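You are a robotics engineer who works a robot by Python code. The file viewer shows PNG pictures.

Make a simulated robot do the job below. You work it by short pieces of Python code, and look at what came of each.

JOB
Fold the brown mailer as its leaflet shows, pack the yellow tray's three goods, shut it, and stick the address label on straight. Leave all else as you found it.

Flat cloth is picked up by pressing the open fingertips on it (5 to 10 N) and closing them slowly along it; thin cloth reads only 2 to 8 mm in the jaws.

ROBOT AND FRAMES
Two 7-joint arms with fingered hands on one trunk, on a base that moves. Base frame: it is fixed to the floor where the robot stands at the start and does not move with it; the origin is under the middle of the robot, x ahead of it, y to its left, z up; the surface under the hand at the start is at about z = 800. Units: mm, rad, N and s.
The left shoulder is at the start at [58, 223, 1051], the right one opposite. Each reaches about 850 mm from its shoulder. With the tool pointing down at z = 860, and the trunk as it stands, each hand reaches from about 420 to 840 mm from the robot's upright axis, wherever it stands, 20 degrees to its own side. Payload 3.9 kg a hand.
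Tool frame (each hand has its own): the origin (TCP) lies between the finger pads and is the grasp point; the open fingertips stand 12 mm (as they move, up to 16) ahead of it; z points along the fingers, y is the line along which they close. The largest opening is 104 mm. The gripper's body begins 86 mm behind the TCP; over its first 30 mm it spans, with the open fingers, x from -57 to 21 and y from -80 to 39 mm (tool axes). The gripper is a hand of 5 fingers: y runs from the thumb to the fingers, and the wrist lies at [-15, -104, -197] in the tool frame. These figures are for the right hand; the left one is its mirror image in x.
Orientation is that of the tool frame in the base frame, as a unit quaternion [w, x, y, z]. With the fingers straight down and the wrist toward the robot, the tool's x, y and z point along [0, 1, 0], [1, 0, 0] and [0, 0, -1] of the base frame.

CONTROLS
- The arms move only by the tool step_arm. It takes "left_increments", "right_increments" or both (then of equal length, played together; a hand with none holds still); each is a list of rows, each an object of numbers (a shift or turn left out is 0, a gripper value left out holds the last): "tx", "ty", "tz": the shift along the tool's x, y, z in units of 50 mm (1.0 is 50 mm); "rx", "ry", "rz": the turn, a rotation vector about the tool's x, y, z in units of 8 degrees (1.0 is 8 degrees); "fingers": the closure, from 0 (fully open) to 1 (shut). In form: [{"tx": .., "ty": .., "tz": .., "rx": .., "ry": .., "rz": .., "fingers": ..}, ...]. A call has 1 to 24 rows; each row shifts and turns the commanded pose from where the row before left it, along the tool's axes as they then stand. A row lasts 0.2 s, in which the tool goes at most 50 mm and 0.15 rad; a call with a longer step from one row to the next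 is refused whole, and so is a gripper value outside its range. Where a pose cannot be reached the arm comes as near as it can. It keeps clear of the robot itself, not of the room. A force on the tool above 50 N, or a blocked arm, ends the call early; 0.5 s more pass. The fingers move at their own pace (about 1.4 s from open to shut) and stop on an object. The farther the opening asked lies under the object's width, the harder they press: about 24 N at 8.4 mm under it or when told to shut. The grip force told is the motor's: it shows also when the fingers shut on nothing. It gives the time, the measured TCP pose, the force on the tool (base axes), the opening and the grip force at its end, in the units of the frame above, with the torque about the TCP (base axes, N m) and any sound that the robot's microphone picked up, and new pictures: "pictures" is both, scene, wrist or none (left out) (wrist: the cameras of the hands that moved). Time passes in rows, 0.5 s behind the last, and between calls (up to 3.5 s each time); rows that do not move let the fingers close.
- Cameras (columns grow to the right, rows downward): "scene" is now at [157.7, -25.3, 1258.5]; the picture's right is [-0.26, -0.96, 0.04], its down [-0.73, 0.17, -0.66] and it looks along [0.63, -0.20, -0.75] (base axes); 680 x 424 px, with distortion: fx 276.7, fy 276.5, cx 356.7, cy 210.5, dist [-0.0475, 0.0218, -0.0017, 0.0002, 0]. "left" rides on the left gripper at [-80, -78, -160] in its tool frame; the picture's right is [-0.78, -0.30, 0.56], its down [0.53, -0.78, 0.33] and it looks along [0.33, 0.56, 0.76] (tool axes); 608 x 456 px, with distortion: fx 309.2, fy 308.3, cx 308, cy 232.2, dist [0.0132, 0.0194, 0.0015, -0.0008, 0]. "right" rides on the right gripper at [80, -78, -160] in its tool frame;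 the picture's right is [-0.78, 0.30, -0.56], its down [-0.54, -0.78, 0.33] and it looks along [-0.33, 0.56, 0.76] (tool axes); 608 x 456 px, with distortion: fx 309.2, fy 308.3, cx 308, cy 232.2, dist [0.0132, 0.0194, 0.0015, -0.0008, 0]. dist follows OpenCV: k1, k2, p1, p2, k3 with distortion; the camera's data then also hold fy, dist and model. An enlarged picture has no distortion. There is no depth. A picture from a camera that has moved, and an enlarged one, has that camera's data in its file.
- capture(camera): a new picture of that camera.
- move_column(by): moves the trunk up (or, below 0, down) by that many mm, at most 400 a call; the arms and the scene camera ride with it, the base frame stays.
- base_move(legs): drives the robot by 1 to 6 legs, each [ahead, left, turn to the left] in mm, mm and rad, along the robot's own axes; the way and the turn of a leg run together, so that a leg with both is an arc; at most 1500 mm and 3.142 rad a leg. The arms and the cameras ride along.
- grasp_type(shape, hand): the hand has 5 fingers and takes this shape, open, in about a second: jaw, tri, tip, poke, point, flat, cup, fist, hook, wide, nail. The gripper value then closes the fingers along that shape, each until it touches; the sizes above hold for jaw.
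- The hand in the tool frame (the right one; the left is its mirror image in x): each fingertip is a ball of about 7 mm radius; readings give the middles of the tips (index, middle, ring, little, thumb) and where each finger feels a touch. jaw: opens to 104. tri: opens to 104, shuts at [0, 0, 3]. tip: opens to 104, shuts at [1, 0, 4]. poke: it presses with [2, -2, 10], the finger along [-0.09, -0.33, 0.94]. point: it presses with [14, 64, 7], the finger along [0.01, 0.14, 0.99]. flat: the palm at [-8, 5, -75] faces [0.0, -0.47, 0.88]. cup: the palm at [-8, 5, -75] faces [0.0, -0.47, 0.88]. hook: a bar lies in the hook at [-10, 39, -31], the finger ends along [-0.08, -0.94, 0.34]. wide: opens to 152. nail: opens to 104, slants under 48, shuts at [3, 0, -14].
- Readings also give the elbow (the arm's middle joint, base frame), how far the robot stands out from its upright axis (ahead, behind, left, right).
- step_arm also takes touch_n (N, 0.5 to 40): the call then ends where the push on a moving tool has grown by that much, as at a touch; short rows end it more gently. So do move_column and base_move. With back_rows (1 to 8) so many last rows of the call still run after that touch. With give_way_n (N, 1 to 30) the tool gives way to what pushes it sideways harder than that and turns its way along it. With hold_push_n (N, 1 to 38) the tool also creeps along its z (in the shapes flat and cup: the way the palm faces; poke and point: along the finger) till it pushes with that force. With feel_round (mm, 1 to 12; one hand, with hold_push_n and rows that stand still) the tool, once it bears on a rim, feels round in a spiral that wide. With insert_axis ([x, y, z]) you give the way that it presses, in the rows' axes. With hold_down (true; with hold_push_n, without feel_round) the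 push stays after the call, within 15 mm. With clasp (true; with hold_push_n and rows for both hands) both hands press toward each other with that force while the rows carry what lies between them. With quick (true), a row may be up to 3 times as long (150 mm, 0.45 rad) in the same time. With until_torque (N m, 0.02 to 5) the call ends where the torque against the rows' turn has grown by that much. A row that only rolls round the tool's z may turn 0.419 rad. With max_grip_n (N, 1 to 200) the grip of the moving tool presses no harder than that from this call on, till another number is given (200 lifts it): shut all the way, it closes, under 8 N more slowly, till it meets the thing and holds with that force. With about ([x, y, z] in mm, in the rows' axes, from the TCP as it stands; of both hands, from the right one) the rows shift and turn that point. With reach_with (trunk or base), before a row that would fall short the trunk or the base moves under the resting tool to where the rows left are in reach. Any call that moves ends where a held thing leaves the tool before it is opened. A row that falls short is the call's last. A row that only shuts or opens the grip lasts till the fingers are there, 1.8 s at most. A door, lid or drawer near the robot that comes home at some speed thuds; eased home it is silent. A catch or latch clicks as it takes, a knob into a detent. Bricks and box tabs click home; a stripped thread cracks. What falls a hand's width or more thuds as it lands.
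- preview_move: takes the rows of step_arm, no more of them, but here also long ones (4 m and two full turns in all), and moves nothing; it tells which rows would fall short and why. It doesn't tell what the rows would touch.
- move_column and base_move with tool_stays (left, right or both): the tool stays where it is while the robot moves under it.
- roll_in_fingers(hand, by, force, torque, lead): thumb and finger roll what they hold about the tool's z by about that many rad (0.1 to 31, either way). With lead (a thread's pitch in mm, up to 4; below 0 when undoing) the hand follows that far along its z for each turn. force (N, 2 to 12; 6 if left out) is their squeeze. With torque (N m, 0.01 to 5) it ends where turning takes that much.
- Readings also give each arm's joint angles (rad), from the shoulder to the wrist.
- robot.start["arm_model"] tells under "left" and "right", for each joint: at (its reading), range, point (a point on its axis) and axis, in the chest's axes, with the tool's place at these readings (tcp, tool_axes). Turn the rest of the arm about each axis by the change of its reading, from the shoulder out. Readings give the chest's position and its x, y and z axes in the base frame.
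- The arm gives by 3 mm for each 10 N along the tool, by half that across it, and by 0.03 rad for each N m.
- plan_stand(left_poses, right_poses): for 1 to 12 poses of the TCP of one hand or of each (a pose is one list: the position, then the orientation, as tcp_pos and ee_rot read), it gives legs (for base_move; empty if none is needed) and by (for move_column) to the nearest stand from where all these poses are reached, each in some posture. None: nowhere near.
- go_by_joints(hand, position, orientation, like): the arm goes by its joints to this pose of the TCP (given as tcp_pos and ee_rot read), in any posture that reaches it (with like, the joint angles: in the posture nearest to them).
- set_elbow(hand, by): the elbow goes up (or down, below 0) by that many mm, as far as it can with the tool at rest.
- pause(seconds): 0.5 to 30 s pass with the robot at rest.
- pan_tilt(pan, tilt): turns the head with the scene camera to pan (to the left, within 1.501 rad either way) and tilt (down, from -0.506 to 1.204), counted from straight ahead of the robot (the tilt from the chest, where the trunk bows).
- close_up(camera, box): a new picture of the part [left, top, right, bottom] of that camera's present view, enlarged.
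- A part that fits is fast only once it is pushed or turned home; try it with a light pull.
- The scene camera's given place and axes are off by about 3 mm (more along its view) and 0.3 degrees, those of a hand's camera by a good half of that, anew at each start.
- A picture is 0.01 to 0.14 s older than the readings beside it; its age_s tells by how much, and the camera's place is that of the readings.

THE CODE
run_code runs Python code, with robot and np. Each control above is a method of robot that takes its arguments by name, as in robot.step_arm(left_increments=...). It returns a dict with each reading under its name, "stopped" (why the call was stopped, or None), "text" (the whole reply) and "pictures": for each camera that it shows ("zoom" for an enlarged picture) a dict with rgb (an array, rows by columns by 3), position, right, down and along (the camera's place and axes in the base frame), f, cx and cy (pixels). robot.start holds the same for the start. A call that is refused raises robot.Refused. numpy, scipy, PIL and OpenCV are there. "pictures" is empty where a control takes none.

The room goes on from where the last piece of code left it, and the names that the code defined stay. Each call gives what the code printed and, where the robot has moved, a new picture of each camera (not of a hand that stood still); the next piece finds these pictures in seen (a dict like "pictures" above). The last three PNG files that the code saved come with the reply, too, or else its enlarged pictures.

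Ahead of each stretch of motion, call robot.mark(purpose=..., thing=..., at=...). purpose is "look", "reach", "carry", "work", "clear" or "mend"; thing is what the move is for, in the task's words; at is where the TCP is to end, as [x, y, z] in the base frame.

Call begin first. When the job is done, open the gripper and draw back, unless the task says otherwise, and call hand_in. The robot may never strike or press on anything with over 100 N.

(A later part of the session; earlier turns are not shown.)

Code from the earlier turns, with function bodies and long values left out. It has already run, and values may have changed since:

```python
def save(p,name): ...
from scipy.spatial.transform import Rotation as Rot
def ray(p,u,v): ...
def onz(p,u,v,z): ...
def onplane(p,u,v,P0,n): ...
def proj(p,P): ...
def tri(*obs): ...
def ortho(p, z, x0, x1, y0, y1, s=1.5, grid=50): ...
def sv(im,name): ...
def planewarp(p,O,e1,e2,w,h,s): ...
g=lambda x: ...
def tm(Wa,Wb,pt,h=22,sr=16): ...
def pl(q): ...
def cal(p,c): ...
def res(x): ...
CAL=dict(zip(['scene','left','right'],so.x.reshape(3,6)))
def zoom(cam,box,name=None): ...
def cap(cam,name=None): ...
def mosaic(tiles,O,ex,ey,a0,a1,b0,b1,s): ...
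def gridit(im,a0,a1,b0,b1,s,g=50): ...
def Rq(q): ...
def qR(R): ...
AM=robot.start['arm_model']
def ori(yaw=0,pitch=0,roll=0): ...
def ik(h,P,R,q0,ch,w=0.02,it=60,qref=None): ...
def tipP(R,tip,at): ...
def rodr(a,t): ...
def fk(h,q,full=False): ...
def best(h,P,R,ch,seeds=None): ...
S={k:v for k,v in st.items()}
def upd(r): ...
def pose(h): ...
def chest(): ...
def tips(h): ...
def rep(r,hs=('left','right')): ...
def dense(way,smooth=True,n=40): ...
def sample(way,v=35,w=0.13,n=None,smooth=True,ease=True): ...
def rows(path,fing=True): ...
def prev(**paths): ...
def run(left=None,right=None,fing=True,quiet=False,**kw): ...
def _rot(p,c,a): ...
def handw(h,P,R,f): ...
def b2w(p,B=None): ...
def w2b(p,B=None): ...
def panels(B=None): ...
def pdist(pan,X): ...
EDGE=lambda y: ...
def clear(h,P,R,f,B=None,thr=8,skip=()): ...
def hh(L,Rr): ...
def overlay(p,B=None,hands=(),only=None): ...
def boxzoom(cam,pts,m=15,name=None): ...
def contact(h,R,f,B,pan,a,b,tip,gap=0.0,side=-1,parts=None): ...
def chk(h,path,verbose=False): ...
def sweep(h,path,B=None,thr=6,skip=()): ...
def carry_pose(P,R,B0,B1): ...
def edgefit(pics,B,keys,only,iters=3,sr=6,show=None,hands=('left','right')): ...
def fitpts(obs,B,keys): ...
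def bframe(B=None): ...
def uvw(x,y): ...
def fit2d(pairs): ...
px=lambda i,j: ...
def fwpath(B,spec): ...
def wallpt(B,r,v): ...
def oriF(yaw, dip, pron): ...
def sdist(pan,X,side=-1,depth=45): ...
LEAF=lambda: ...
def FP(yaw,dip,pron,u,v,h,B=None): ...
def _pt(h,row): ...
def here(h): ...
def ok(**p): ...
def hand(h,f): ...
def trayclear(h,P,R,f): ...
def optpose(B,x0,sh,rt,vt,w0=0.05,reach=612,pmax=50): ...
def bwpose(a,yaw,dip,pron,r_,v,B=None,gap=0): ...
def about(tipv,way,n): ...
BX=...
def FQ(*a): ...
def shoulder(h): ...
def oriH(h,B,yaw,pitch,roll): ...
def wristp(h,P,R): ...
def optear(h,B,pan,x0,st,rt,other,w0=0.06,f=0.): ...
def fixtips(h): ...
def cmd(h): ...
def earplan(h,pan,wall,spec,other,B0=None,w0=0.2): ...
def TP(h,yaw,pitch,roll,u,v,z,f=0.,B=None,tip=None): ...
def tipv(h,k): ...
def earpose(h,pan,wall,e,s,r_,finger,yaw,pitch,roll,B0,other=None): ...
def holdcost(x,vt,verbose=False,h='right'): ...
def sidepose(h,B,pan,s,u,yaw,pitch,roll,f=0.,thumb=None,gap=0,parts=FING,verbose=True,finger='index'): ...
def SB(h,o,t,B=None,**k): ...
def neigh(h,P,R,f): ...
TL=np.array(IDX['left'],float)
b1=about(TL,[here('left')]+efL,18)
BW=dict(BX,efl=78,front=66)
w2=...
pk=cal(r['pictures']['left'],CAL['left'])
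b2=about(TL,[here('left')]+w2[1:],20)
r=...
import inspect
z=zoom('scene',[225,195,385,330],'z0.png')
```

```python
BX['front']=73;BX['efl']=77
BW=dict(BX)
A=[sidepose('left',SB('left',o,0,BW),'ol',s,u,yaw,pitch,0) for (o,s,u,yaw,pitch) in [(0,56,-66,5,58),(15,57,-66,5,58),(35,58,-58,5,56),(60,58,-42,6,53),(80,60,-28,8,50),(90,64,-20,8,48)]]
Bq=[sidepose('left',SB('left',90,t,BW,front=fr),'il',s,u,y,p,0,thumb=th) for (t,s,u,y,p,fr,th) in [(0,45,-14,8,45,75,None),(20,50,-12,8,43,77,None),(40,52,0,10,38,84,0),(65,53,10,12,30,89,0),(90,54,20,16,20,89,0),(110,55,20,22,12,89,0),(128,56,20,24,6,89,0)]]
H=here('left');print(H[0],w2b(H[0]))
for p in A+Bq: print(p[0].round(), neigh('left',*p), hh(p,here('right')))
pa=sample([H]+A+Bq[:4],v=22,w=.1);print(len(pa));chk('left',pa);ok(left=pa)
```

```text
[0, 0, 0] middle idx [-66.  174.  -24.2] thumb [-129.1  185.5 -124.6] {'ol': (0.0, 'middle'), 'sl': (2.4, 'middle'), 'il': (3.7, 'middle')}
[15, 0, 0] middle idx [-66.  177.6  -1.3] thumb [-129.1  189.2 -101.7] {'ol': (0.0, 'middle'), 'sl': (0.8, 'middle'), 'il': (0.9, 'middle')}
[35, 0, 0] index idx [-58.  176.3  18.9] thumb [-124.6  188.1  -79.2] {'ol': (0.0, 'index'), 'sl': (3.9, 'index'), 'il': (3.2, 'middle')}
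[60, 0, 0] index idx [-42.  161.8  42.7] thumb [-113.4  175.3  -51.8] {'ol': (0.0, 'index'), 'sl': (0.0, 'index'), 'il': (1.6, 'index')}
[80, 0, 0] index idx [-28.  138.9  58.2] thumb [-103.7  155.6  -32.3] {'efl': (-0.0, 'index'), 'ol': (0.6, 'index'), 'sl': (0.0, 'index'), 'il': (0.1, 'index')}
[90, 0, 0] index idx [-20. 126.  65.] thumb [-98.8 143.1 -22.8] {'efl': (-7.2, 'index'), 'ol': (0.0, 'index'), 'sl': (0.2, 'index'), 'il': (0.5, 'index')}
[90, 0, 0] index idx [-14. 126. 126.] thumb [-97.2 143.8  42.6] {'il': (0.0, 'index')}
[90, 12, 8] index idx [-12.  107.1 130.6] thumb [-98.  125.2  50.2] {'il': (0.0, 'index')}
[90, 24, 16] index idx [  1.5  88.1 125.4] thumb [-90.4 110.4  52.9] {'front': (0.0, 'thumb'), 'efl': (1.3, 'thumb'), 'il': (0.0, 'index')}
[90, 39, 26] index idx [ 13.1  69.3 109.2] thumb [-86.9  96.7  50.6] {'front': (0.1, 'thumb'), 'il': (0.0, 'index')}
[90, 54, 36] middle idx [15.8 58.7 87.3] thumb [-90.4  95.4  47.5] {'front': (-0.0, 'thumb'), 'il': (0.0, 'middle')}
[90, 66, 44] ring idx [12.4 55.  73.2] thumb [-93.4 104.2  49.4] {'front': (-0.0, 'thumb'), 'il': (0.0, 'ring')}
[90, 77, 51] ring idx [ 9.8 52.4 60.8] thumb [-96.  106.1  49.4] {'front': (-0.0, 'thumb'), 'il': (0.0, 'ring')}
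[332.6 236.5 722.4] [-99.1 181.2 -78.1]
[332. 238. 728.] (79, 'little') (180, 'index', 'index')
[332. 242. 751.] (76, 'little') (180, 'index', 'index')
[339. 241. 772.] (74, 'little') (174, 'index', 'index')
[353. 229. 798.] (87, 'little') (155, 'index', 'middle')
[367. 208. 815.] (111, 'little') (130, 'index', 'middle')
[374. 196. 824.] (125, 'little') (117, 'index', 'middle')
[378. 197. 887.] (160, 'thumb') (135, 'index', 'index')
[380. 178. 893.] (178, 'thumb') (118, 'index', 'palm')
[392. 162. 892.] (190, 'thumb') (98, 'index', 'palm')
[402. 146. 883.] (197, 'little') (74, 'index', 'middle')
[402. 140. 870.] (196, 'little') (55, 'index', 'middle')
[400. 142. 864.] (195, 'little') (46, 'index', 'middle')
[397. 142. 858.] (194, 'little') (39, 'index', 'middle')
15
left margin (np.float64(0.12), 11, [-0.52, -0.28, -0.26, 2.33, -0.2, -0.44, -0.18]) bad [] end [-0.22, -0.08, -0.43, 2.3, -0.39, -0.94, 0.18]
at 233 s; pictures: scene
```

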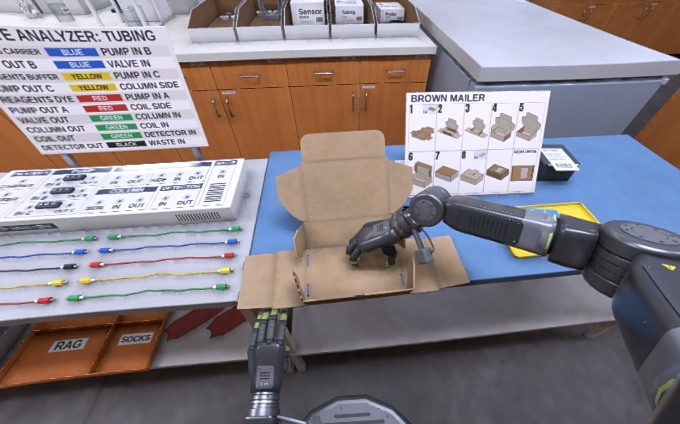

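```python
pa=sample([here('left')]+A,v=16,w=.1);print(len(pa))
if ok(left=pa):
    robot.mark(purpose='work',thing='left side wall of the brown mailer',at=A[-1][0].round().tolist())
    r=run(left=pa)
    B1=SB('left',90,0,dict(BW,efl=90,ebl=90))
    z=zoom('scene',[235,150,415,330],'z0.png');sv(overlay(z,B1),'z0o.png')
```

```text
11
t 239.0 stopped: None
left [373.7 197.1 823.9] F [-0.3, 2.7, 1.9] M [-0.07, -0.08, 0.01] w 95.7 q [-0.45, 0.21, -0.43, 2.11, 1.79, 0.42, -1.8]
right [451.3  16.9 813.9] F [0.5, 0.0, 20.6] M [-0.61, 0.2, -0.07] w 57.2 q [1.17, 0.64, -1.52, 1.59, 1.62, -0.82, -0.69]
  | left_touch: [[-14.1, 53.0, -16.2], -, -, -, -]
  | right_still pressing with: 22
  | right_touch: [[9.3, 37.0, 10.7], [-7.3, 34.3, 13.2], -, -, [4.8, -42.5, 10.7]]
  | left joints allow a turn about the tool's z of: [1.222, -0.175]
at 239 s; pictures: scene, left, z0.png, z0o.png
```

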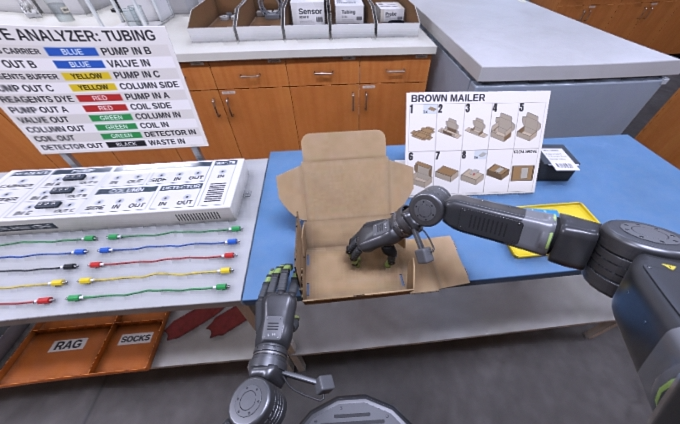

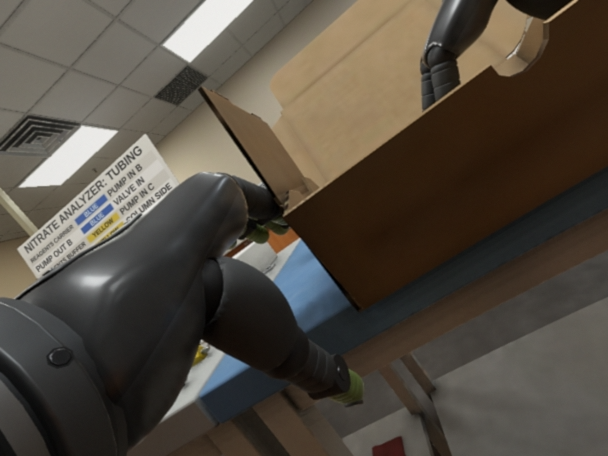

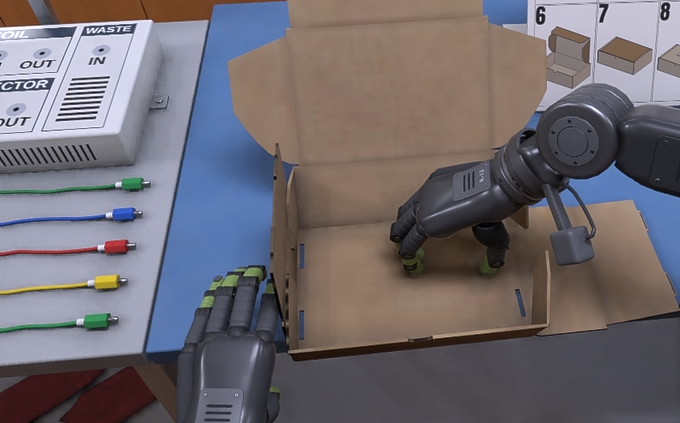

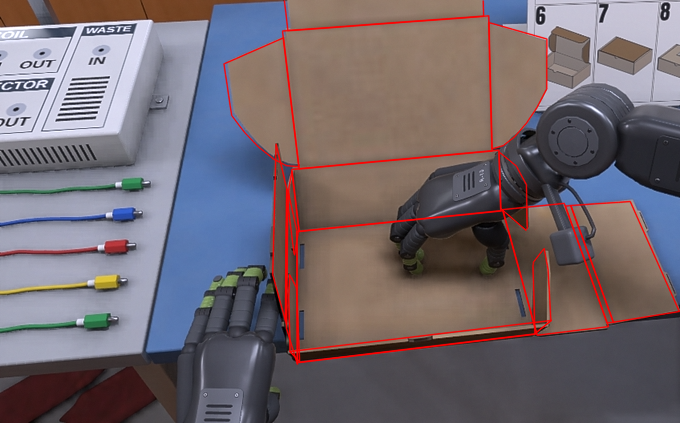

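```python
am=robot.start['arm_model']['left'];print([ (np.round(j['range'],2).tolist()) for j in (am['joints'] if 'joints' in am else [])] or am.keys())
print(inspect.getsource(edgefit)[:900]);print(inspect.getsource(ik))
z1=zoom('scene',[280,205,370,315],'z1.png');z2=zoom('scene',[370,215,480,305],'z2.png')
sv(overlay(z1,B1),'z1o.png')
```

```text
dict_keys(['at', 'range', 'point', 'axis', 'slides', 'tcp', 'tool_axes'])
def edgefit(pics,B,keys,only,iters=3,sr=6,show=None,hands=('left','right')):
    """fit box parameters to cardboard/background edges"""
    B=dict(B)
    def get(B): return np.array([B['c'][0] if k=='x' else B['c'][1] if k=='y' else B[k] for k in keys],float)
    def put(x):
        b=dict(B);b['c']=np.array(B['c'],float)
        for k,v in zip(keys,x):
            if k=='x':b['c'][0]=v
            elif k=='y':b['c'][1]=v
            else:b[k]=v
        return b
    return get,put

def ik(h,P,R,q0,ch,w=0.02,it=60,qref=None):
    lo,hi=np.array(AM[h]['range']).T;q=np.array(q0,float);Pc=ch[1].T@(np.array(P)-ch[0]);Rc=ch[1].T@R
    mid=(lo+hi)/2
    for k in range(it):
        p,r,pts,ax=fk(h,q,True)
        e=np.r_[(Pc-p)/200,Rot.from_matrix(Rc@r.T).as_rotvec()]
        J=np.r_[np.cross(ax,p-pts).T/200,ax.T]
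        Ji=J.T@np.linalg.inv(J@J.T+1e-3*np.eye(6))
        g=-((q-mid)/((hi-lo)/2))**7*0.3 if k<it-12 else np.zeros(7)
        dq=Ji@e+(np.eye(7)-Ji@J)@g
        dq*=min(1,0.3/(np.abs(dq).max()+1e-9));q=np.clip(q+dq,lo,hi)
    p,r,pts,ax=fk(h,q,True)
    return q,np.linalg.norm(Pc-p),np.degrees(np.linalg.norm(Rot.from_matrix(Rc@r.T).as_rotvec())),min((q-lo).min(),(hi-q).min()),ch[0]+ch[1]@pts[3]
at 242 s; pictures: z1.png, z2.png, z1o.png
```

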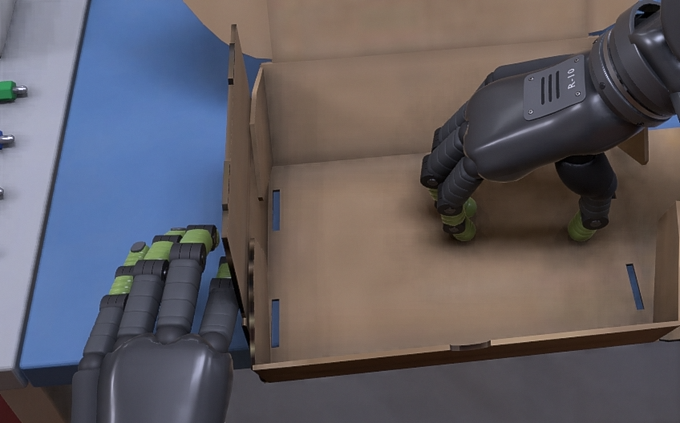

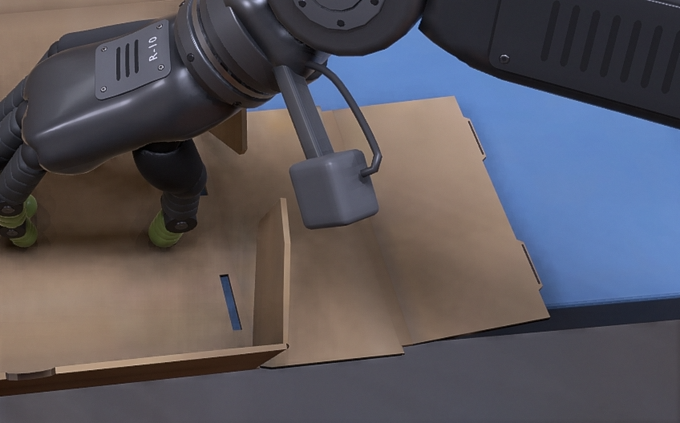

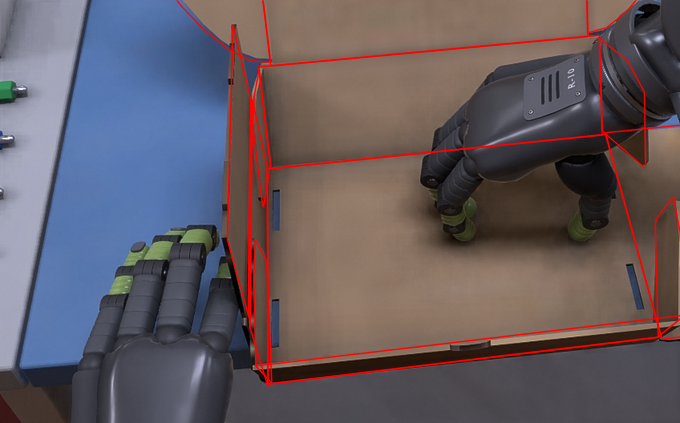

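```python
print(np.round(AM['left']['range'],2).tolist())
pn=panels(B1);print(pn['orr'][2],pn['ol'][2],pn['front'][2])
obs=[(z1,'floor',56,111.7,1.5,276.5,190),(z1,'floor',24,111.7,1.5,276.5,231),(z1,'floor',-24,111.7,1.5,275.5,299),(z1,'floor',-56,111.7,1.5,275,347.5),(z1,'floor',-24,-111.7,1.5,630,263.5),(z1,'floor',-56,-111.7,1.5,640,309.5),
(z2,'floor',-24,-111.7,1.5,224,275),(z2,'floor',-56,-111.7,1.5,237,329.5),(z2,'orr',73.5,-78,1.5,403,354),(z2,'ir',71,-71,1.5,549,318),(z2,'ir',71,71,1.5,454,96),
(z1,'il',71,-71,0,233.5,25),(z1,'il',71,71,0,224,238),(z1,'front',72.5,-115.5,0,253,368),(z2,'front',72.5,115.5,0,287,347),(z1,'back',73,115.5,0,262,63)]
B2=fitpts(obs,B1,['x','y','th','ol','front','back'])
sv(overlay(z1,B2),'z1o.png')
```

```text
[[-1.15, 2.97], [-0.4, 2.57], [-2.57, 2.57], [0.03, 2.51], [-2.86, 2.86], [-2.01, 2.01], [-3.0, 3.0]]
[ 1.   0.1 -0. ] [-1.  -0.1  0. ] [ 0.1 -1.   0. ]
{'x': np.float64(444.7), 'y': np.float64(63.8), 'th': np.float64(3.7), 'ol': np.float64(90.1), 'front': np.float64(71.1), 'back': np.float64(50.4)} res mm [-0.3  0.3 -0.4  0.5  0.2 -0.1  0.4 -0.1 -0.2 -0.9  0.8 -0.9  0.2 -1.3  0.8 -0.6  0.9 -1.2 -0.6  2.4 -1.4  3.2 -0.3 -0.8  0.2  0.1 -0.4  0.6  1.1 -0.8 -1.1
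 -0.6]
at 242 s; pictures: z1o.png
```

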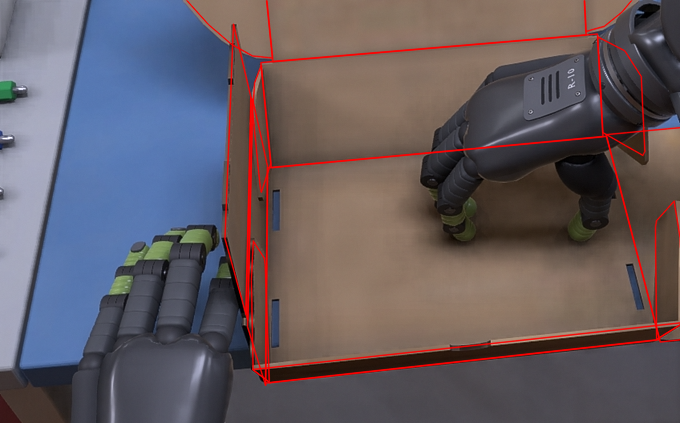

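```python
BX.update(c=B2['c'],th=B2['th'],front=72,back=56,efl=90,ebl=90,ol=90)
BW=dict(BX)
Bq=[sidepose('left',SB('left',90,t,BW,front=fr),'il',s,u,y,p,0,thumb=th) for (t,s,u,y,p,fr,th) in [(0,45,-14,8,45,75,None),(20,50,-12,8,43,77,None),(40,52,0,10,38,84,0),(65,53,10,12,30,89,0),(90,54,20,16,20,89,0),(110,55,20,22,12,89,0),(128,56,20,24,6,89,0)]]
Cq=[sidepose('left',SB('left',90,t,BW,front=89,back=88),'il',s,u,y,p,0,f=f) for (t,s,u,y,p,f) in [(132,56,-10,35,0,0),(136,56,-16,55,-4,0),(140,56,-17,80,-4,.1),(160,54,-17,88,-2,.5),(178,52,-17,90,0,.85)]]
pa=sample([here('left')]+Bq+Cq,n=23);chk('left',pa,True);print(robot.preview_move(left_increments=rows(pa,False))['text'])
```

```text
[90, 0, 0] index idx [-14. 126. 126.] thumb [-97.2 143.8  42.6] {'il': (0.0, 'index')}
[90, 12, 8] index idx [-12.  107.1 130.6] thumb [-98.  125.2  50.2] {'il': (0.0, 'index')}
[90, 24, 16] index idx [  1.5  88.1 125.4] thumb [-90.4 110.4  52.9] {'front': (0.0, 'thumb'), 'efl': (1.3, 'thumb'), 'il': (0.0, 'index')}
[90, 39, 26] index idx [ 13.1  69.3 109.2] thumb [-86.9  96.7  50.6] {'front': (0.1, 'thumb'), 'il': (0.0, 'index')}
[90, 54, 36] middle idx [15.8 58.7 87.3] thumb [-90.4  95.4  47.5] {'front': (-0.0, 'thumb'), 'il': (0.0, 'middle')}
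[90, 66, 44] ring idx [12.4 55.  73.2] thumb [-93.4 104.2  49.4] {'front': (-0.0, 'thumb'), 'il': (0.0, 'ring')}
[90, 77, 51] ring idx [ 9.8 52.4 60.8] thumb [-96.  106.1  49.4] {'front': (-0.0, 'thumb'), 'il': (0.0, 'ring')}
[90, 79, 53] ring idx [-10.   53.9  56.1] thumb [-104.   127.1   57.1] {'il': (0.0, 'ring')}
[90, 82, 54] ring idx [-16.   58.8  48.6] thumb [-79.1 159.4  57.9] {'il': (0.0, 'ring')}
[90, 84, 56] middle idx [-17.   67.1  39.3] thumb [-29.9 174.8  47.9] {'il': (0.0, 'middle')}
[90, 90, 70] middle idx [-17.   84.6  26.8] thumb [-13.3 151.7  30.2] {'il': (0.0, 'middle')}
[90, 90, 88] little idx [-17.  100.1  22.9] thumb [-11.  130.7  23.9] {'il': (0.0, 'little')}
0 [-0.43, 0.23, -0.45, 2.1, 1.81, 0.45, -1.81] [-106.  371.  891.]
1 [-0.41, 0.28, -0.49, 2.16, 1.94, 0.52, -1.92] [-97. 385. 891.]
2 [-0.33, 0.36, -0.56, 2.28, 2.15, 0.68, -2.08] [-72. 412. 891.]
3 [-0.2, 0.39, -0.67, 2.34, 2.29, 0.88, -2.19] [-34. 419. 884.]
4 [-0.01, 0.41, -0.77, 2.33, 2.5, 1.07, -2.27] [ 23. 424. 881.]
5 [0.13, 0.42, -0.83, 2.3, 2.68, 1.21, -2.3] [ 67. 425. 885.]
6 [0.23, 0.44, -0.84, 2.28, 2.86, 1.3, -2.34] [ 95. 430. 893.]
7 [0.19, 0.35, -0.71, 2.28, 2.86, 1.35, -2.55] [ 87. 405. 882.]
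8 [0.06, 0.07, -0.44, 2.27, 2.86, 1.42, -3.0] [ 50. 318. 861.]
9 [0.09, 0.0, -0.39, 2.24, 2.86, 1.54, -3.0] [ 61. 298. 862.]
10 [0.12, 0.04, -0.37, 2.28, 2.86, 1.62, -3.0] [ 68. 312. 863.]
11 [0.14, 0.09, -0.33, 2.31, 2.86, 1.68, -3.0] [ 75. 327. 864.]
12 [0.15, 0.16, -0.3, 2.35, 2.86, 1.69, -3.0] [ 79. 350. 868.]
13 [0.16, 0.24, -0.28, 2.39, 2.86, 1.7, -3.0] [ 82. 376. 873.]
14 [0.17, 0.34, -0.26, 2.45, 2.86, 1.69, -3.0] [ 83. 410. 883.]
15 [0.18, 0.5, -0.26, 2.51, 2.86, 1.64, -3.0] [ 85. 457. 903.]
16 [0.24, 0.68, -0.31, 2.51, 2.86, 1.58, -3.0] [ 94. 507. 939.]
17 [0.38, 0.9, -0.45, 2.51, 2.86, 1.49, -3.0] [111. 556. 996.]
18 [0.6, 1.03, -0.65, 2.51, 2.86, 1.41, -3.0] [ 129.  581. 1045.]
19 [0.86, 1.11, -0.91, 2.51, 2.86, 1.3, -3.0] [ 145.  592. 1088.]
20 [1.19, 1.14, -1.26, 2.51, 2.86, 1.16, -3.0] [ 163.  596. 1132.]
21 [1.58, 1.06, -1.68, 2.51, 2.86, 1.05, -2.99] [ 196.  583. 1181.]
22 [1.97, 0.43, -2.57, 1.83, 2.86, -0.19, -1.74] [ 307.  433. 1283.]
23 [1.75, 0.58, -2.34, 1.7, 2.4, -0.39, -1.12] [ 300.  475. 1216.]
left margin (np.float64(0.0), 6, [0.23, 0.44, -0.84, 2.28, 2.86, 1.3, -2.34]) bad [(7, 35, np.float64(9.1)), (8, 53, np.float64(13.7)), (9, 59, np.float64(17.3)), (10, 83, np.float64(25.8)), (11, 107, np.float64(35.2)), (12, 137, np.float64(45.0)), (13, 169, np.float64(54.9)), (14, 206, np.float64(64.5)), (15, 249, np.float64(73.6)), (16, 288, np.float64(81.6)), (17, 330, np.float64(89.3)), (18, 355, np.float64(93.2)), (19, 366, np.float64(95.2)), (20, 366, np.float64(96.0)), (21, 347, np.float64(95.6)), (22, 34, np.float64(21.4))] end [1.75, 0.58, -2.34, 1.7, 2.4, -0.39, -1.12]
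left hand would fall short: row 7, 8, 9, 10, 11, 12, 13, 14, 15, 16, 17, 18, 19, 20 (row 7: joint 5 at its end (1 is at the shoulder); short by 5.0 mm and 0.105 rad; another posture of the arm reaches the last pose; with reach_with the robot looks for a place from which the rows are in reach)
left fingertips at the last pose, as now bent (base frame): [[424.0, 126.0, 821.0], [441.0, 119.0, 822.0], [458.0, 120.0, 826.0], [473.0, 124.0, 845.0], [423.0, 238.0, 824.0]]
at 244 s; pictures: scene
```

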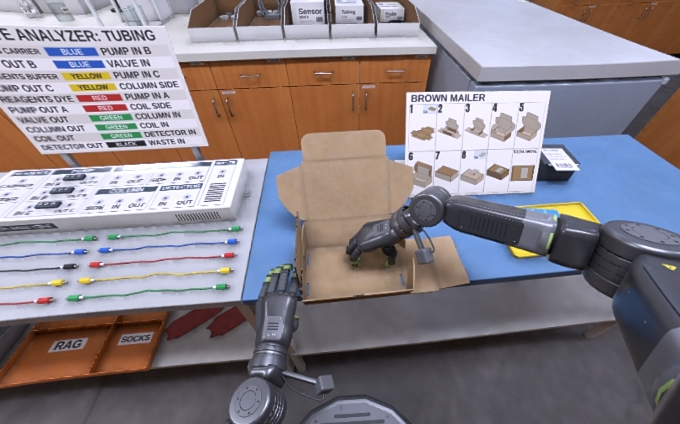

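```python
import itertools
def pv(h,pa): return robot.preview_move(**{h+'_increments':rows(pa,False)})['text']
tail=[Bq[3],Bq[5],Bq[6],Cq[0],Cq[2],Cq[4]]
H=here('left');res_={}
for y1,p1 in itertools.product([-8,-16,-24],[48,56,64]):
    W1=sidepose('left',SB('left',90,0,BW),'ol',68,-20,y1,p1,0,verbose=False)
    W2=sidepose('left',SB('left',90,0,BW),'il',42,-14,y1*.6,46,0,verbose=False)
    pa=sample([H,W1,W2,Bq[1],Bq[2]],v=20,w=.11)
    if len(pa)>19: print('long',len(pa));continue
    t=pv('left',pa+tail);print(y1,p1,len(pa),t.split('\n')[0][:170])
```

```text
-8 48 11 left hand would fall short: row 12, 13, 14, 15, 16 (row 12: joint 5 at its end (1 is at the shoulder); short by 12.0 mm and 0.244 rad; another posture of the arm reaches 
-8 56 12 left hand would fall short: row 13, 14, 15, 16, 17 (row 13: joint 5 at its end (1 is at the shoulder); short by 12.0 mm and 0.244 rad; another posture of the arm reaches 
-8 64 13 left hand would fall short: row 14, 15, 16, 17, 18 (row 14: joint 5 at its end (1 is at the shoulder); short by 12.0 mm and 0.244 rad; another posture of the arm reaches 
-16 48 13 left hand would fall short: row 14, 15, 16, 17, 18 (row 14: joint 5 at its end (1 is at the shoulder); short by 12.0 mm and 0.244 rad; another posture of the arm reaches 
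-16 56 13 left hand would fall short: row 14, 15, 16, 17, 18 (row 14: joint 5 at its end (1 is at the shoulder); short by 12.0 mm and 0.244 rad; another posture of the arm reaches 
-16 64 15 left hand would fall short: row 16, 17, 18, 19, 20 (row 16: joint 5 at its end (1 is at the shoulder); short by 13.0 mm and 0.244 rad; another posture of the arm reaches 
-24 48 15 left hand would fall short: row 16, 17, 18, 19, 20 (row 16: joint 5 at its end (1 is at the shoulder); short by 12.0 mm and 0.244 rad; another posture of the arm reaches 
-24 56 16 left hand would fall short: row 17, 18, 19, 20, 21 (row 17: joint 5 at its end (1 is at the shoulder); short by 13.0 mm and 0.244 rad; another posture of the arm reaches 
-24 64 17 left hand would fall short: row 18, 19, 20, 21, 22 (row 18: joint 5 at its end (1 is at the shoulder); short by 13.0 mm and 0.244 rad; another posture of the arm reaches
at 248 s; pictures: scene
```

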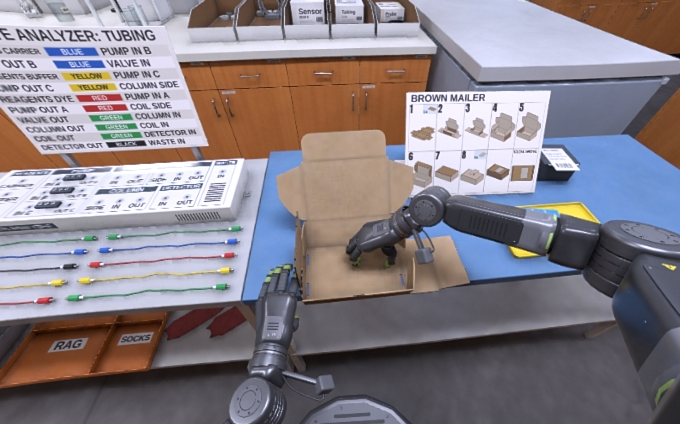

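```python
for y1,p1,p2 in itertools.product([-12,-20,-30],[48,55],[40,32]):
    W1=sidepose('left',SB('left',90,0,BW),'ol',68,-20,y1,p1,0,verbose=False)
    W2=sidepose('left',SB('left',90,0,BW),'il',42,-14,y1,p2,0,verbose=False)
    W3=sidepose('left',SB('left',90,20,BW),'il',50,-12,y1*.3,p2,0,verbose=False)
    pa=sample([H,W1,W2,W3,Bq[2]],v=25,w=.13)
    if len(pa)>19: print('long',len(pa));continue
    t=pv('left',pa+tail);print(y1,p1,p2,len(pa),t.split('\n')[0][:170])
print(t)
```

```text
-12 48 40 11 left hand would fall short: row 12, 13, 14, 15, 16 (row 12: joint 5 at its end (1 is at the shoulder); short by 12.0 mm and 0.244 rad; another posture of the arm reaches 
-12 48 32 11 left hand would fall short: row 12, 13, 14, 15, 16 (row 12: joint 5 at its end (1 is at the shoulder); short by 12.0 mm and 0.244 rad; another posture of the arm reaches 
-12 55 40 11 left hand would fall short: row 12, 13, 14, 15, 16 (row 12: joint 5 at its end (1 is at the shoulder); short by 12.0 mm and 0.244 rad; another posture of the arm reaches 
-12 55 32 12 left hand would fall short: row 13, 14, 15, 16, 17 (row 13: joint 5 at its end (1 is at the shoulder); short by 12.0 mm and 0.244 rad; another posture of the arm reaches 
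-20 48 40 13 left hand would fall short: row 14, 15, 16, 17, 18 (row 14: joint 5 at its end (1 is at the shoulder); short by 13.0 mm and 0.244 rad; another posture of the arm reaches 
-20 48 32 13 left hand would fall short: row 14, 15, 16, 17, 18 (row 14: joint 5 at its end (1 is at the shoulder); short by 12.0 mm and 0.244 rad; another posture of the arm reaches 
-20 55 40 13 left hand would fall short: row 14, 15, 16, 17, 18 (row 14: joint 5 at its end (1 is at the shoulder); short by 12.0 mm and 0.244 rad; another posture of the arm reaches 
-20 55 32 14 left hand would fall short: row 15, 16, 17, 18, 19 (row 15: joint 5 at its end (1 is at the shoulder); short by 12.0 mm and 0.244 rad; another posture of the arm reaches 
-30 48 40 15 left hand would fall short: row 16, 17, 18, 19, 20 (row 16: joint 5 at its end (1 is at the shoulder); short by 13.0 mm and 0.244 rad; another posture of the arm reaches 
-30 48 32 16 left hand would fall short: row 17, 18, 19, 20, 21 (row 17: joint 5 at its end (1 is at the shoulder); short by 13.0 mm and 0.244 rad; another posture of the arm reaches 
-30 55 40 16 left hand would fall short: row 17, 18, 19, 20, 21 (row 17: joint 5 at its end (1 is at the shoulder); short by 13.0 mm and 0.244 rad; another posture of the arm reaches 
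-30 55 32 17 left hand would fall short: row 18, 19, 20, 21, 22 (row 18: joint 5 at its end (1 is at the shoulder); short by 13.0 mm and 0.244 rad; another posture of the arm reaches 
left hand would fall short: row 18, 19, 20, 21, 22 (row 18: joint 5 at its end (1 is at the shoulder); short by 13.0 mm and 0.244 rad; another posture of the arm reaches the last pose; with reach_with the robot looks for a place from which the rows are in reach)
left fingertips at the last pose, as now bent (base frame): [[424.0, 119.0, 823.0], [441.0, 119.0, 822.0], [458.0, 120.0, 826.0], [473.0, 124.0, 845.0], [423.0, 238.0, 825.0]]
at 251 s; pictures: scene
```

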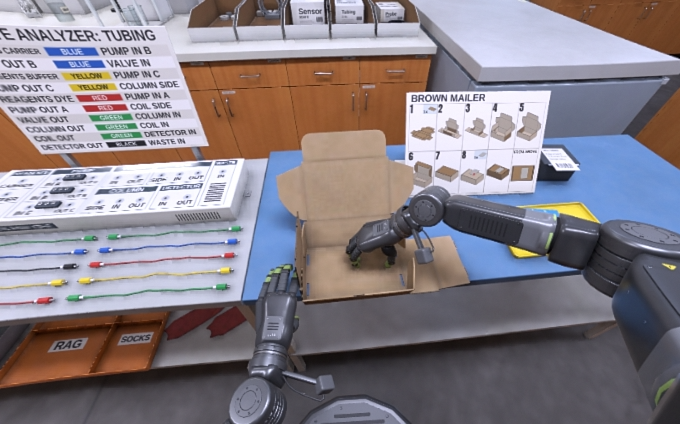

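```python
print(shoulder('left'),S['left_elbow'],chest()[0])
def ikmin(h,path,q=None,sub=4,lam=1e-3,keep=0.):
    ch=chest();q=np.array(S[h+'_joint angles']) if q is None else np.array(q,float);lo,hi=np.array(AM[h]['range']).T;out=[];q00=q.copy()
    for P,R,f in path:
        Pc=ch[1].T@(P-ch[0]);Rc=ch[1].T@R
        for k in range(12):
            p,r,pts,ax=fk(h,q,True);e=np.r_[(Pc-p)/200,Rot.from_matrix(Rc@r.T).as_rotvec()];J=np.r_[np.cross(ax,p-pts).T/200,ax.T]
            Ji=J.T@np.linalg.inv(J@J.T+lam*np.eye(6));g=np.zeros(7);g[1]=keep*(q00[1]-q[1])
            dq=Ji@e+(np.eye(7)-Ji@J)@g;dq*=min(1,.2/(np.abs(dq).max()+1e-9));q=np.clip(q+dq,lo,hi)
        out.append(q.copy())
    return np.array(out)
for y1,p1 in itertools.product([8,-10,-30],[40,50,60]):
    W1=sidepose('left',SB('left',90,0,BW),'ol',68,-20,y1,p1,0,verbose=False)
    pa=sample([H,W1],v=5,w=.03)
    q=ikmin('left',pa)[-1];q2=ikmin('left',pa,keep=1)[-1];print(y1,p1,wristp('left',W1[0],W1[1]).round(),q.round(2).tolist(),q2.round(2).tolist())
```

```text
[  20.   301.5 1187.9] [-106.2, 361.9, 895.6] [ -18.1   80.4 1188.5]
8 40 [165. 228. 918.] [-0.36, 0.33, -0.52, 2.22, 2.25, 0.66, -2.17] [-0.42, 0.21, -0.43, 2.22, 2.33, 0.55, -2.33]
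8 50 [161. 228. 873.] [-0.45, 0.2, -0.42, 2.09, 1.7, 0.39, -1.71] [-0.44, 0.21, -0.42, 2.09, 1.7, 0.4, -1.71]
8 60 [164. 228. 828.] [-0.35, 0.32, -0.55, 1.92, 1.2, 0.6, -1.14] [-0.41, 0.21, -0.44, 1.92, 1.02, 0.48, -1.02]
-10 40 [164. 162. 918.] [-0.44, -0.03, -0.5, 2.14, 1.86, 0.75, -2.09] [-0.28, 0.21, -0.7, 2.14, 1.93, 1.04, -1.96]
-10 50 [160. 161. 873.] [-0.45, -0.01, -0.49, 2.01, 1.45, 0.68, -1.66] [-0.3, 0.21, -0.69, 2.01, 1.62, 0.96, -1.68]
-10 60 [163. 162. 828.] [-0.37, 0.08, -0.55, 1.85, 1.17, 0.82, -1.31] [-0.28, 0.21, -0.69, 1.85, 1.32, 0.98, -1.38]
-30 40 [192. 102. 918.] [-0.41, -0.29, -0.49, 1.98, 1.5, 0.95, -1.9] [0.03, 0.2, -0.98, 1.98, 1.9, 1.66, -1.8]
-30 50 [188. 100. 873.] [-0.38, -0.22, -0.5, 1.85, 1.27, 0.99, -1.62] [0.0, 0.2, -0.99, 1.85, 1.71, 1.6, -1.67]
-30 60 [191. 102. 828.] [-0.31, -0.14, -0.52, 1.7, 1.09, 1.1, -1.4] [0.01, 0.2, -0.99, 1.7, 1.54, 1.59, -1.52]
at 251 s; pictures: none, as the robot has not moved
```

```python
for y1,p1,p2 in itertools.product([18,24,30,36],[48,53],[44,36]):
    W1=sidepose('left',SB('left',90,0,BW),'ol',68,-20,y1,p1,0,verbose=False)
    W2=sidepose('left',SB('left',90,0,BW),'il',42,-14,y1,p2,0,verbose=False)
    W3=sidepose('left',SB('left',90,20,BW),'il',50,-12,y1*.7,p2-2,0,verbose=False)
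    pa=sample([H,W1,W2,W3,Bq[2]],v=25,w=.11)
    if len(pa)>19: print('long',len(pa));continue
    t=pv('left',pa+tail);print(y1,p1,p2,len(pa),t.split('\n')[0][:150], neigh('left',*W1))
```

```text
18 48 44 9 left hand would fall short: row 10, 11, 12, 13, 14 (row 10: joint 5 at its end (1 is at the shoulder); short by 12.0 mm and 0.244 rad; another posture (121, 'little')
18 48 36 9 left hand would fall short: row 10, 11, 12, 13, 14 (row 10: joint 5 at its end (1 is at the shoulder); short by 12.0 mm and 0.244 rad; another posture (121, 'little')
18 53 44 9 left hand would fall short: row 10, 11, 12, 13, 14 (row 10: joint 5 at its end (1 is at the shoulder); short by 12.0 mm and 0.244 rad; another posture (118, 'little')
18 53 36 10 left hand would fall short: row 11, 12, 13, 14, 15 (row 11: joint 5 at its end (1 is at the shoulder); short by 12.0 mm and 0.244 rad; another posture (118, 'little')
24 48 44 10 left hand would fall short: row 11, 12, 13, 14, 15 (row 11: joint 5 at its end (1 is at the shoulder); short by 12.0 mm and 0.244 rad; another posture (116, 'little')
24 48 36 10 left hand would fall short: row 11, 12, 13, 14, 15 (row 11: joint 5 at its end (1 is at the shoulder); short by 12.0 mm and 0.244 rad; another posture (116, 'little')
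24 53 44 10 left hand would fall short: row 11, 12, 13, 14, 15 (row 11: joint 5 at its end (1 is at the shoulder); short by 12.0 mm and 0.244 rad; another posture (111, 'little')
24 53 36 11 left hand would fall short: row 12, 13, 14, 15, 16 (row 12: joint 5 at its end (1 is at the shoulder); short by 12.0 mm and 0.244 rad; another posture (111, 'little')
30 48 44 12 left hand would fall short: row 13, 14, 15, 16, 17 (row 13: joint 5 at its end (1 is at the shoulder); short by 12.0 mm and 0.244 rad; another posture (109, 'palm')
30 48 36 12 left hand would fall short: row 13, 14, 15, 16, 17 (row 13: joint 5 at its end (1 is at the shoulder); short by 12.0 mm and 0.244 rad; another posture (109, 'palm')
30 53 44 12 left hand would fall short: row 13, 14, 15, 16, 17 (row 13: joint 5 at its end (1 is at the shoulder); short by 12.0 mm and 0.244 rad; another posture (103, 'palm')
30 53 36 13 left hand would fall short: row 14, 15, 16, 17, 18 (row 14: joint 5 at its end (1 is at the shoulder); short by 12.0 mm and 0.244 rad; another posture (103, 'palm')
36 48 44 14 left hand would fall short: row 15, 16, 17, 18, 19 (row 15: joint 5 at its end (1 is at the shoulder); short by 12.0 mm and 0.244 rad; another posture (98, 'palm')
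36 48 36 14 left hand would fall short: row 15, 16, 17, 18, 19 (row 15: joint 5 at its end (1 is at the shoulder); short by 12.0 mm and 0.244 rad; another posture (98, 'palm')
36 53 44 14 left hand would fall short: row 15, 16, 17, 18, 19 (row 15: joint 5 at its end (1 is at the shoulder); short by 12.0 mm and 0.244 rad; another posture (92, 'palm')
36 53 36 14 left hand would fall short: row 15, 16, 17, 18, 19 (row 15: joint 5 at its end (1 is at the shoulder); short by 12.0 mm and 0.244 rad; another posture (92, 'palm')
at 251 s; pictures: scene
```

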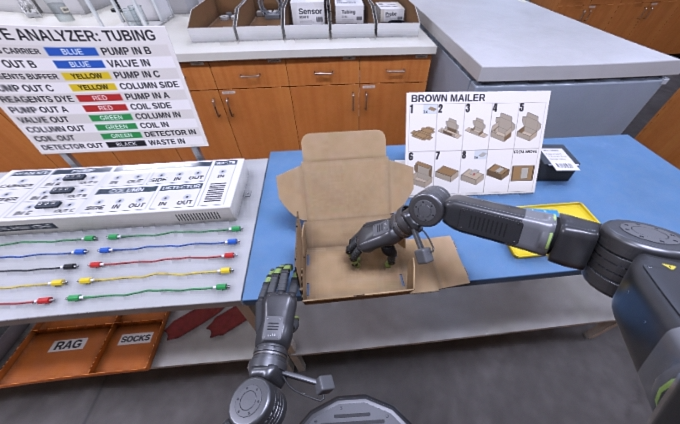

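```python
for y1,p1 in itertools.product([20,30,40,50],[44,50,56]):
    W1=sidepose('left',SB('left',90,0,BW),'ol',68,-20,y1,p1,0,verbose=False)
    pa=sample([H,W1],v=5,w=.03)
    q=ikmin('left',pa)[-1];q2=ikmin('left',pa,keep=1)[-1];print(y1,p1,wristp('left',W1[0],W1[1]).round(),q.round(2).tolist(),q2.round(2).tolist())
    t=robot.preview_move(left_increments=rows(sample([H,W1],v=25,w=.11),False))
print(t.keys())
```

```text
20 44 [176. 281. 900.] [-0.33, 0.54, -0.49, 2.18, 2.27, 0.43, -1.98] [-0.45, 0.28, -0.27, 2.18, 2.86, 0.25, -2.76]
20 50 [175. 281. 873.] [-0.42, 0.38, -0.36, 2.09, 1.86, 0.2, -1.69] [-0.45, 0.26, -0.27, 2.09, 2.19, 0.08, -2.08]
20 56 [176. 281. 846.] [-0.34, 0.49, -0.5, 2.0, 1.29, 0.39, -1.06] [-0.43, 0.29, -0.31, 2.0, 0.74, 0.19, -0.63]
30 44 [196. 322. 900.] [-0.27, 0.71, -0.49, 2.15, 2.35, 0.27, -1.89] [-0.35, 0.57, -0.34, 2.15, 2.86, 0.18, -2.57]
30 50 [194. 323. 873.] [-0.38, 0.46, -0.28, 2.06, 1.95, -0.02, -1.66] [-0.38, 0.47, -0.29, 2.06, 2.64, -0.01, -2.35]
30 56 [195. 322. 846.] [-0.21, 0.71, -0.61, 1.96, 1.18, 0.4, -0.75] [-0.38, 0.42, -0.28, 1.96, -0.05, 0.19, 0.3]
40 44 [222. 359. 900.] [-0.2, 0.83, -0.48, 2.08, 2.37, 0.06, -1.79] [-0.22, 0.8, -0.45, 2.08, 2.86, 0.04, -2.33]
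40 50 [221. 360. 873.] [-0.33, 0.54, -0.23, 1.99, 2.05, -0.24, -1.67] [-0.36, 0.21, 0.03, 1.99, 1.63, -0.58, -1.43]
40 56 [222. 359. 846.] [-0.01, 0.9, -0.82, 1.9, 1.01, 0.47, -0.4] [-0.35, 0.21, 0.01, 1.9, 1.94, -0.58, -1.75]
50 44 [254. 390. 900.] [-0.11, 0.88, -0.47, 1.98, 2.37, -0.19, -1.73] [-0.25, 0.21, 0.13, 1.98, 1.47, -0.89, -1.24]
50 50 [253. 391. 873.] [-0.23, 0.61, -0.22, 1.9, 2.15, -0.45, -1.68] [-0.26, 0.21, 0.11, 1.9, 1.68, -0.85, -1.44]
50 56 [254. 390. 846.] [-0.25, 0.34, -0.02, 1.81, 2.04, -0.72, -1.73] [-0.25, 0.21, 0.09, 1.81, 1.89, -0.85, -1.65]
dict_keys(['stopped', 'text', 'every row is in reach', 'left fingertips at the last pose, as now bent (base frame)', 'pictures'])
at 251 s; pictures: scene
```

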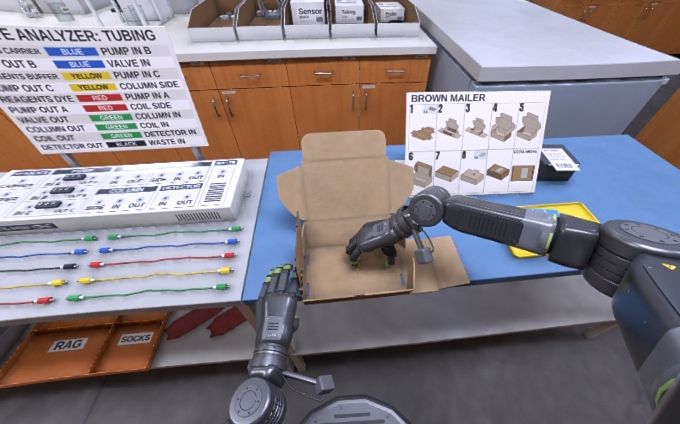

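```python
for y1,p1,p2 in itertools.product([42,50,60],[47,50,53],[44,36]):
    W1=sidepose('left',SB('left',90,0,BW),'ol',68,-20,y1,p1,0,verbose=False)
    W2=sidepose('left',SB('left',90,0,BW),'il',42,-14,y1,p2,0,verbose=False)
    W3=sidepose('left',SB('left',90,20,BW),'il',50,-12,y1*.6,p2-2,0,verbose=False)
    pa=sample([H,W1,W2,W3,Bq[2]],v=30,w=.145)
    if len(pa)>19: print('long',len(pa));continue
    t=pv('left',pa+tail);print(y1,p1,p2,len(pa),t.split('\n')[0][:150], neigh('left',*W1))
```

```text
42 47 44 12 left hand would fall short: row 13, 14, 15, 16, 17 (row 13: joint 5 at its end (1 is at the shoulder); short by 12.0 mm and 0.244 rad; another posture (88, 'palm')
42 47 36 13 left hand would fall short: row 14, 15, 16, 17, 18 (row 14: joint 5 at its end (1 is at the shoulder); short by 12.0 mm and 0.244 rad; another posture (88, 'palm')
42 50 44 13 left hand would fall short: row 14, 15, 16, 17, 18 (row 14: joint 5 at its end (1 is at the shoulder); short by 12.0 mm and 0.244 rad; another posture (84, 'palm')
42 50 36 13 left hand would fall short: row 14, 15, 16, 17, 18 (row 14: joint 5 at its end (1 is at the shoulder); short by 12.0 mm and 0.244 rad; another posture (84, 'palm')
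42 53 44 13 left hand would fall short: row 14, 15, 16, 17, 18 (row 14: joint 5 at its end (1 is at the shoulder); short by 11.0 mm and 0.244 rad; another posture (79, 'palm')
42 53 36 13 left hand would fall short: row 14, 15, 16, 17, 18 (row 14: joint 5 at its end (1 is at the shoulder); short by 13.0 mm and 0.244 rad; another posture (79, 'palm')
50 47 44 14 left hand would fall short: row 15, 16, 17, 18, 19 (row 15: joint 5 at its end (1 is at the shoulder); short by 12.0 mm and 0.244 rad; another posture (72, 'palm')
50 47 36 15 left hand would fall short: row 16, 17, 18, 19, 20 (row 16: joint 5 at its end (1 is at the shoulder); short by 13.0 mm and 0.244 rad; another posture (72, 'palm')
50 50 44 14 left hand would fall short: row 15, 16, 17, 18, 19 (row 15: joint 5 at its end (1 is at the shoulder); short by 12.0 mm and 0.244 rad; another posture (67, 'palm')
50 50 36 15 left hand would fall short: row 16, 17, 18, 19, 20 (row 16: joint 5 at its end (1 is at the shoulder); short by 13.0 mm and 0.262 rad; another posture (67, 'palm')
50 53 44 15 left hand would fall short: row 16, 17, 18, 19, 20 (row 16: joint 5 at its end (1 is at the shoulder); short by 13.0 mm and 0.244 rad; another posture (62, 'palm')
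50 53 36 15 every row is in reach (62, 'palm')
60 47 44 17 left hand would fall short: row 18, 19, 20, 21, 22 (row 18: joint 5 at its end (1 is at the shoulder); short by 13.0 mm and 0.244 rad; another posture (53, 'palm')
60 47 36 17 every row is in reach (53, 'palm')
60 50 44 17 left hand would fall short: row 18, 19, 20, 21, 22 (row 18: joint 5 at its end (1 is at the shoulder); short by 13.0 mm and 0.244 rad; another posture (46, 'palm')
60 50 36 17 every row is in reach (46, 'palm')
60 53 44 17 left hand would fall short: row 18, 19, 20, 21, 22 (row 18: joint 5 at its end (1 is at the shoulder); short by 13.0 mm and 0.244 rad; another posture (40, 'palm')
60 53 36 17 every row is in reach (40, 'palm')
at 251 s; pictures: scene
```

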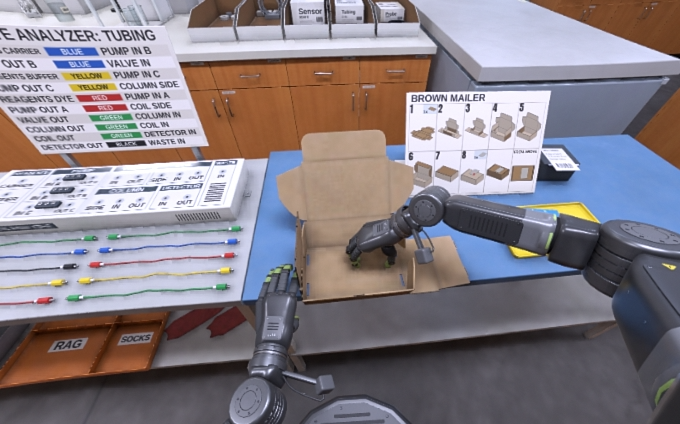

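```python
def flippath(y1,p1,p2,y2=None,v=22,w=.11):
    y2=y1 if y2 is None else y2
    B90=SB('left',90,0,BW)
    W0=sidepose('left',B90,'ol',68,-20,(y1+8)/2,(p1+48)/2+1,0,verbose=False)
    W1=sidepose('left',B90,'il',5,-18,y1,p1,0,verbose=False)
    W2=sidepose('left',B90,'il',42,-14,y2,p2,0,verbose=False)
    W3=sidepose('left',SB('left',90,20,BW),'il',50,-12,(y2+10)/2,p2,0,verbose=False)
    return sample([H,W0,W1,W2,W3,Bq[2]],v=v,w=w)
for y1 in [30,36,42,48,54]:
    o=[]
    for p1,p2 in itertools.product([52,57,62],[26,32,38]):
        pa=flippath(y1,p1,p2,w=.13,v=30)
        t=pv('left',(pa+[Bq[3],Bq[6],Cq[2]])[:25]);o.append(f"{p1}/{p2}:{'OK' if t.startswith('every') else '-'}{len(pa)}")
    print(y1,o)
```

```text
30 ['52/26:-13', '52/32:-11', '52/38:-10', '57/26:OK13', '57/32:-12', '57/38:-11', '62/26:-14', '62/32:-13', '62/38:-12']
36 ['52/26:OK14', '52/32:-13', '52/38:-12', '57/26:OK15', '57/32:-14', '57/38:-13', '62/26:OK16', '62/32:-14', '62/38:-13']
42 ['52/26:OK16', '52/32:-14', '52/38:-13', '57/26:OK16', '57/32:-15', '57/38:-14', '62/26:OK17', '62/32:-16', '62/38:-15']
48 ['52/26:OK17', '52/32:OK16', '52/38:-15', '57/26:OK18', '57/32:OK17', '57/38:-16', '62/26:OK19', '62/32:OK18', '62/38:-17']
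54 ['52/26:OK19', '52/32:OK17', '52/38:OK17', '57/26:OK19', '57/32:OK18', '57/38:OK17', '62/26:OK20', '62/32:OK19', '62/38:OK18']
at 251 s; pictures: scene
```

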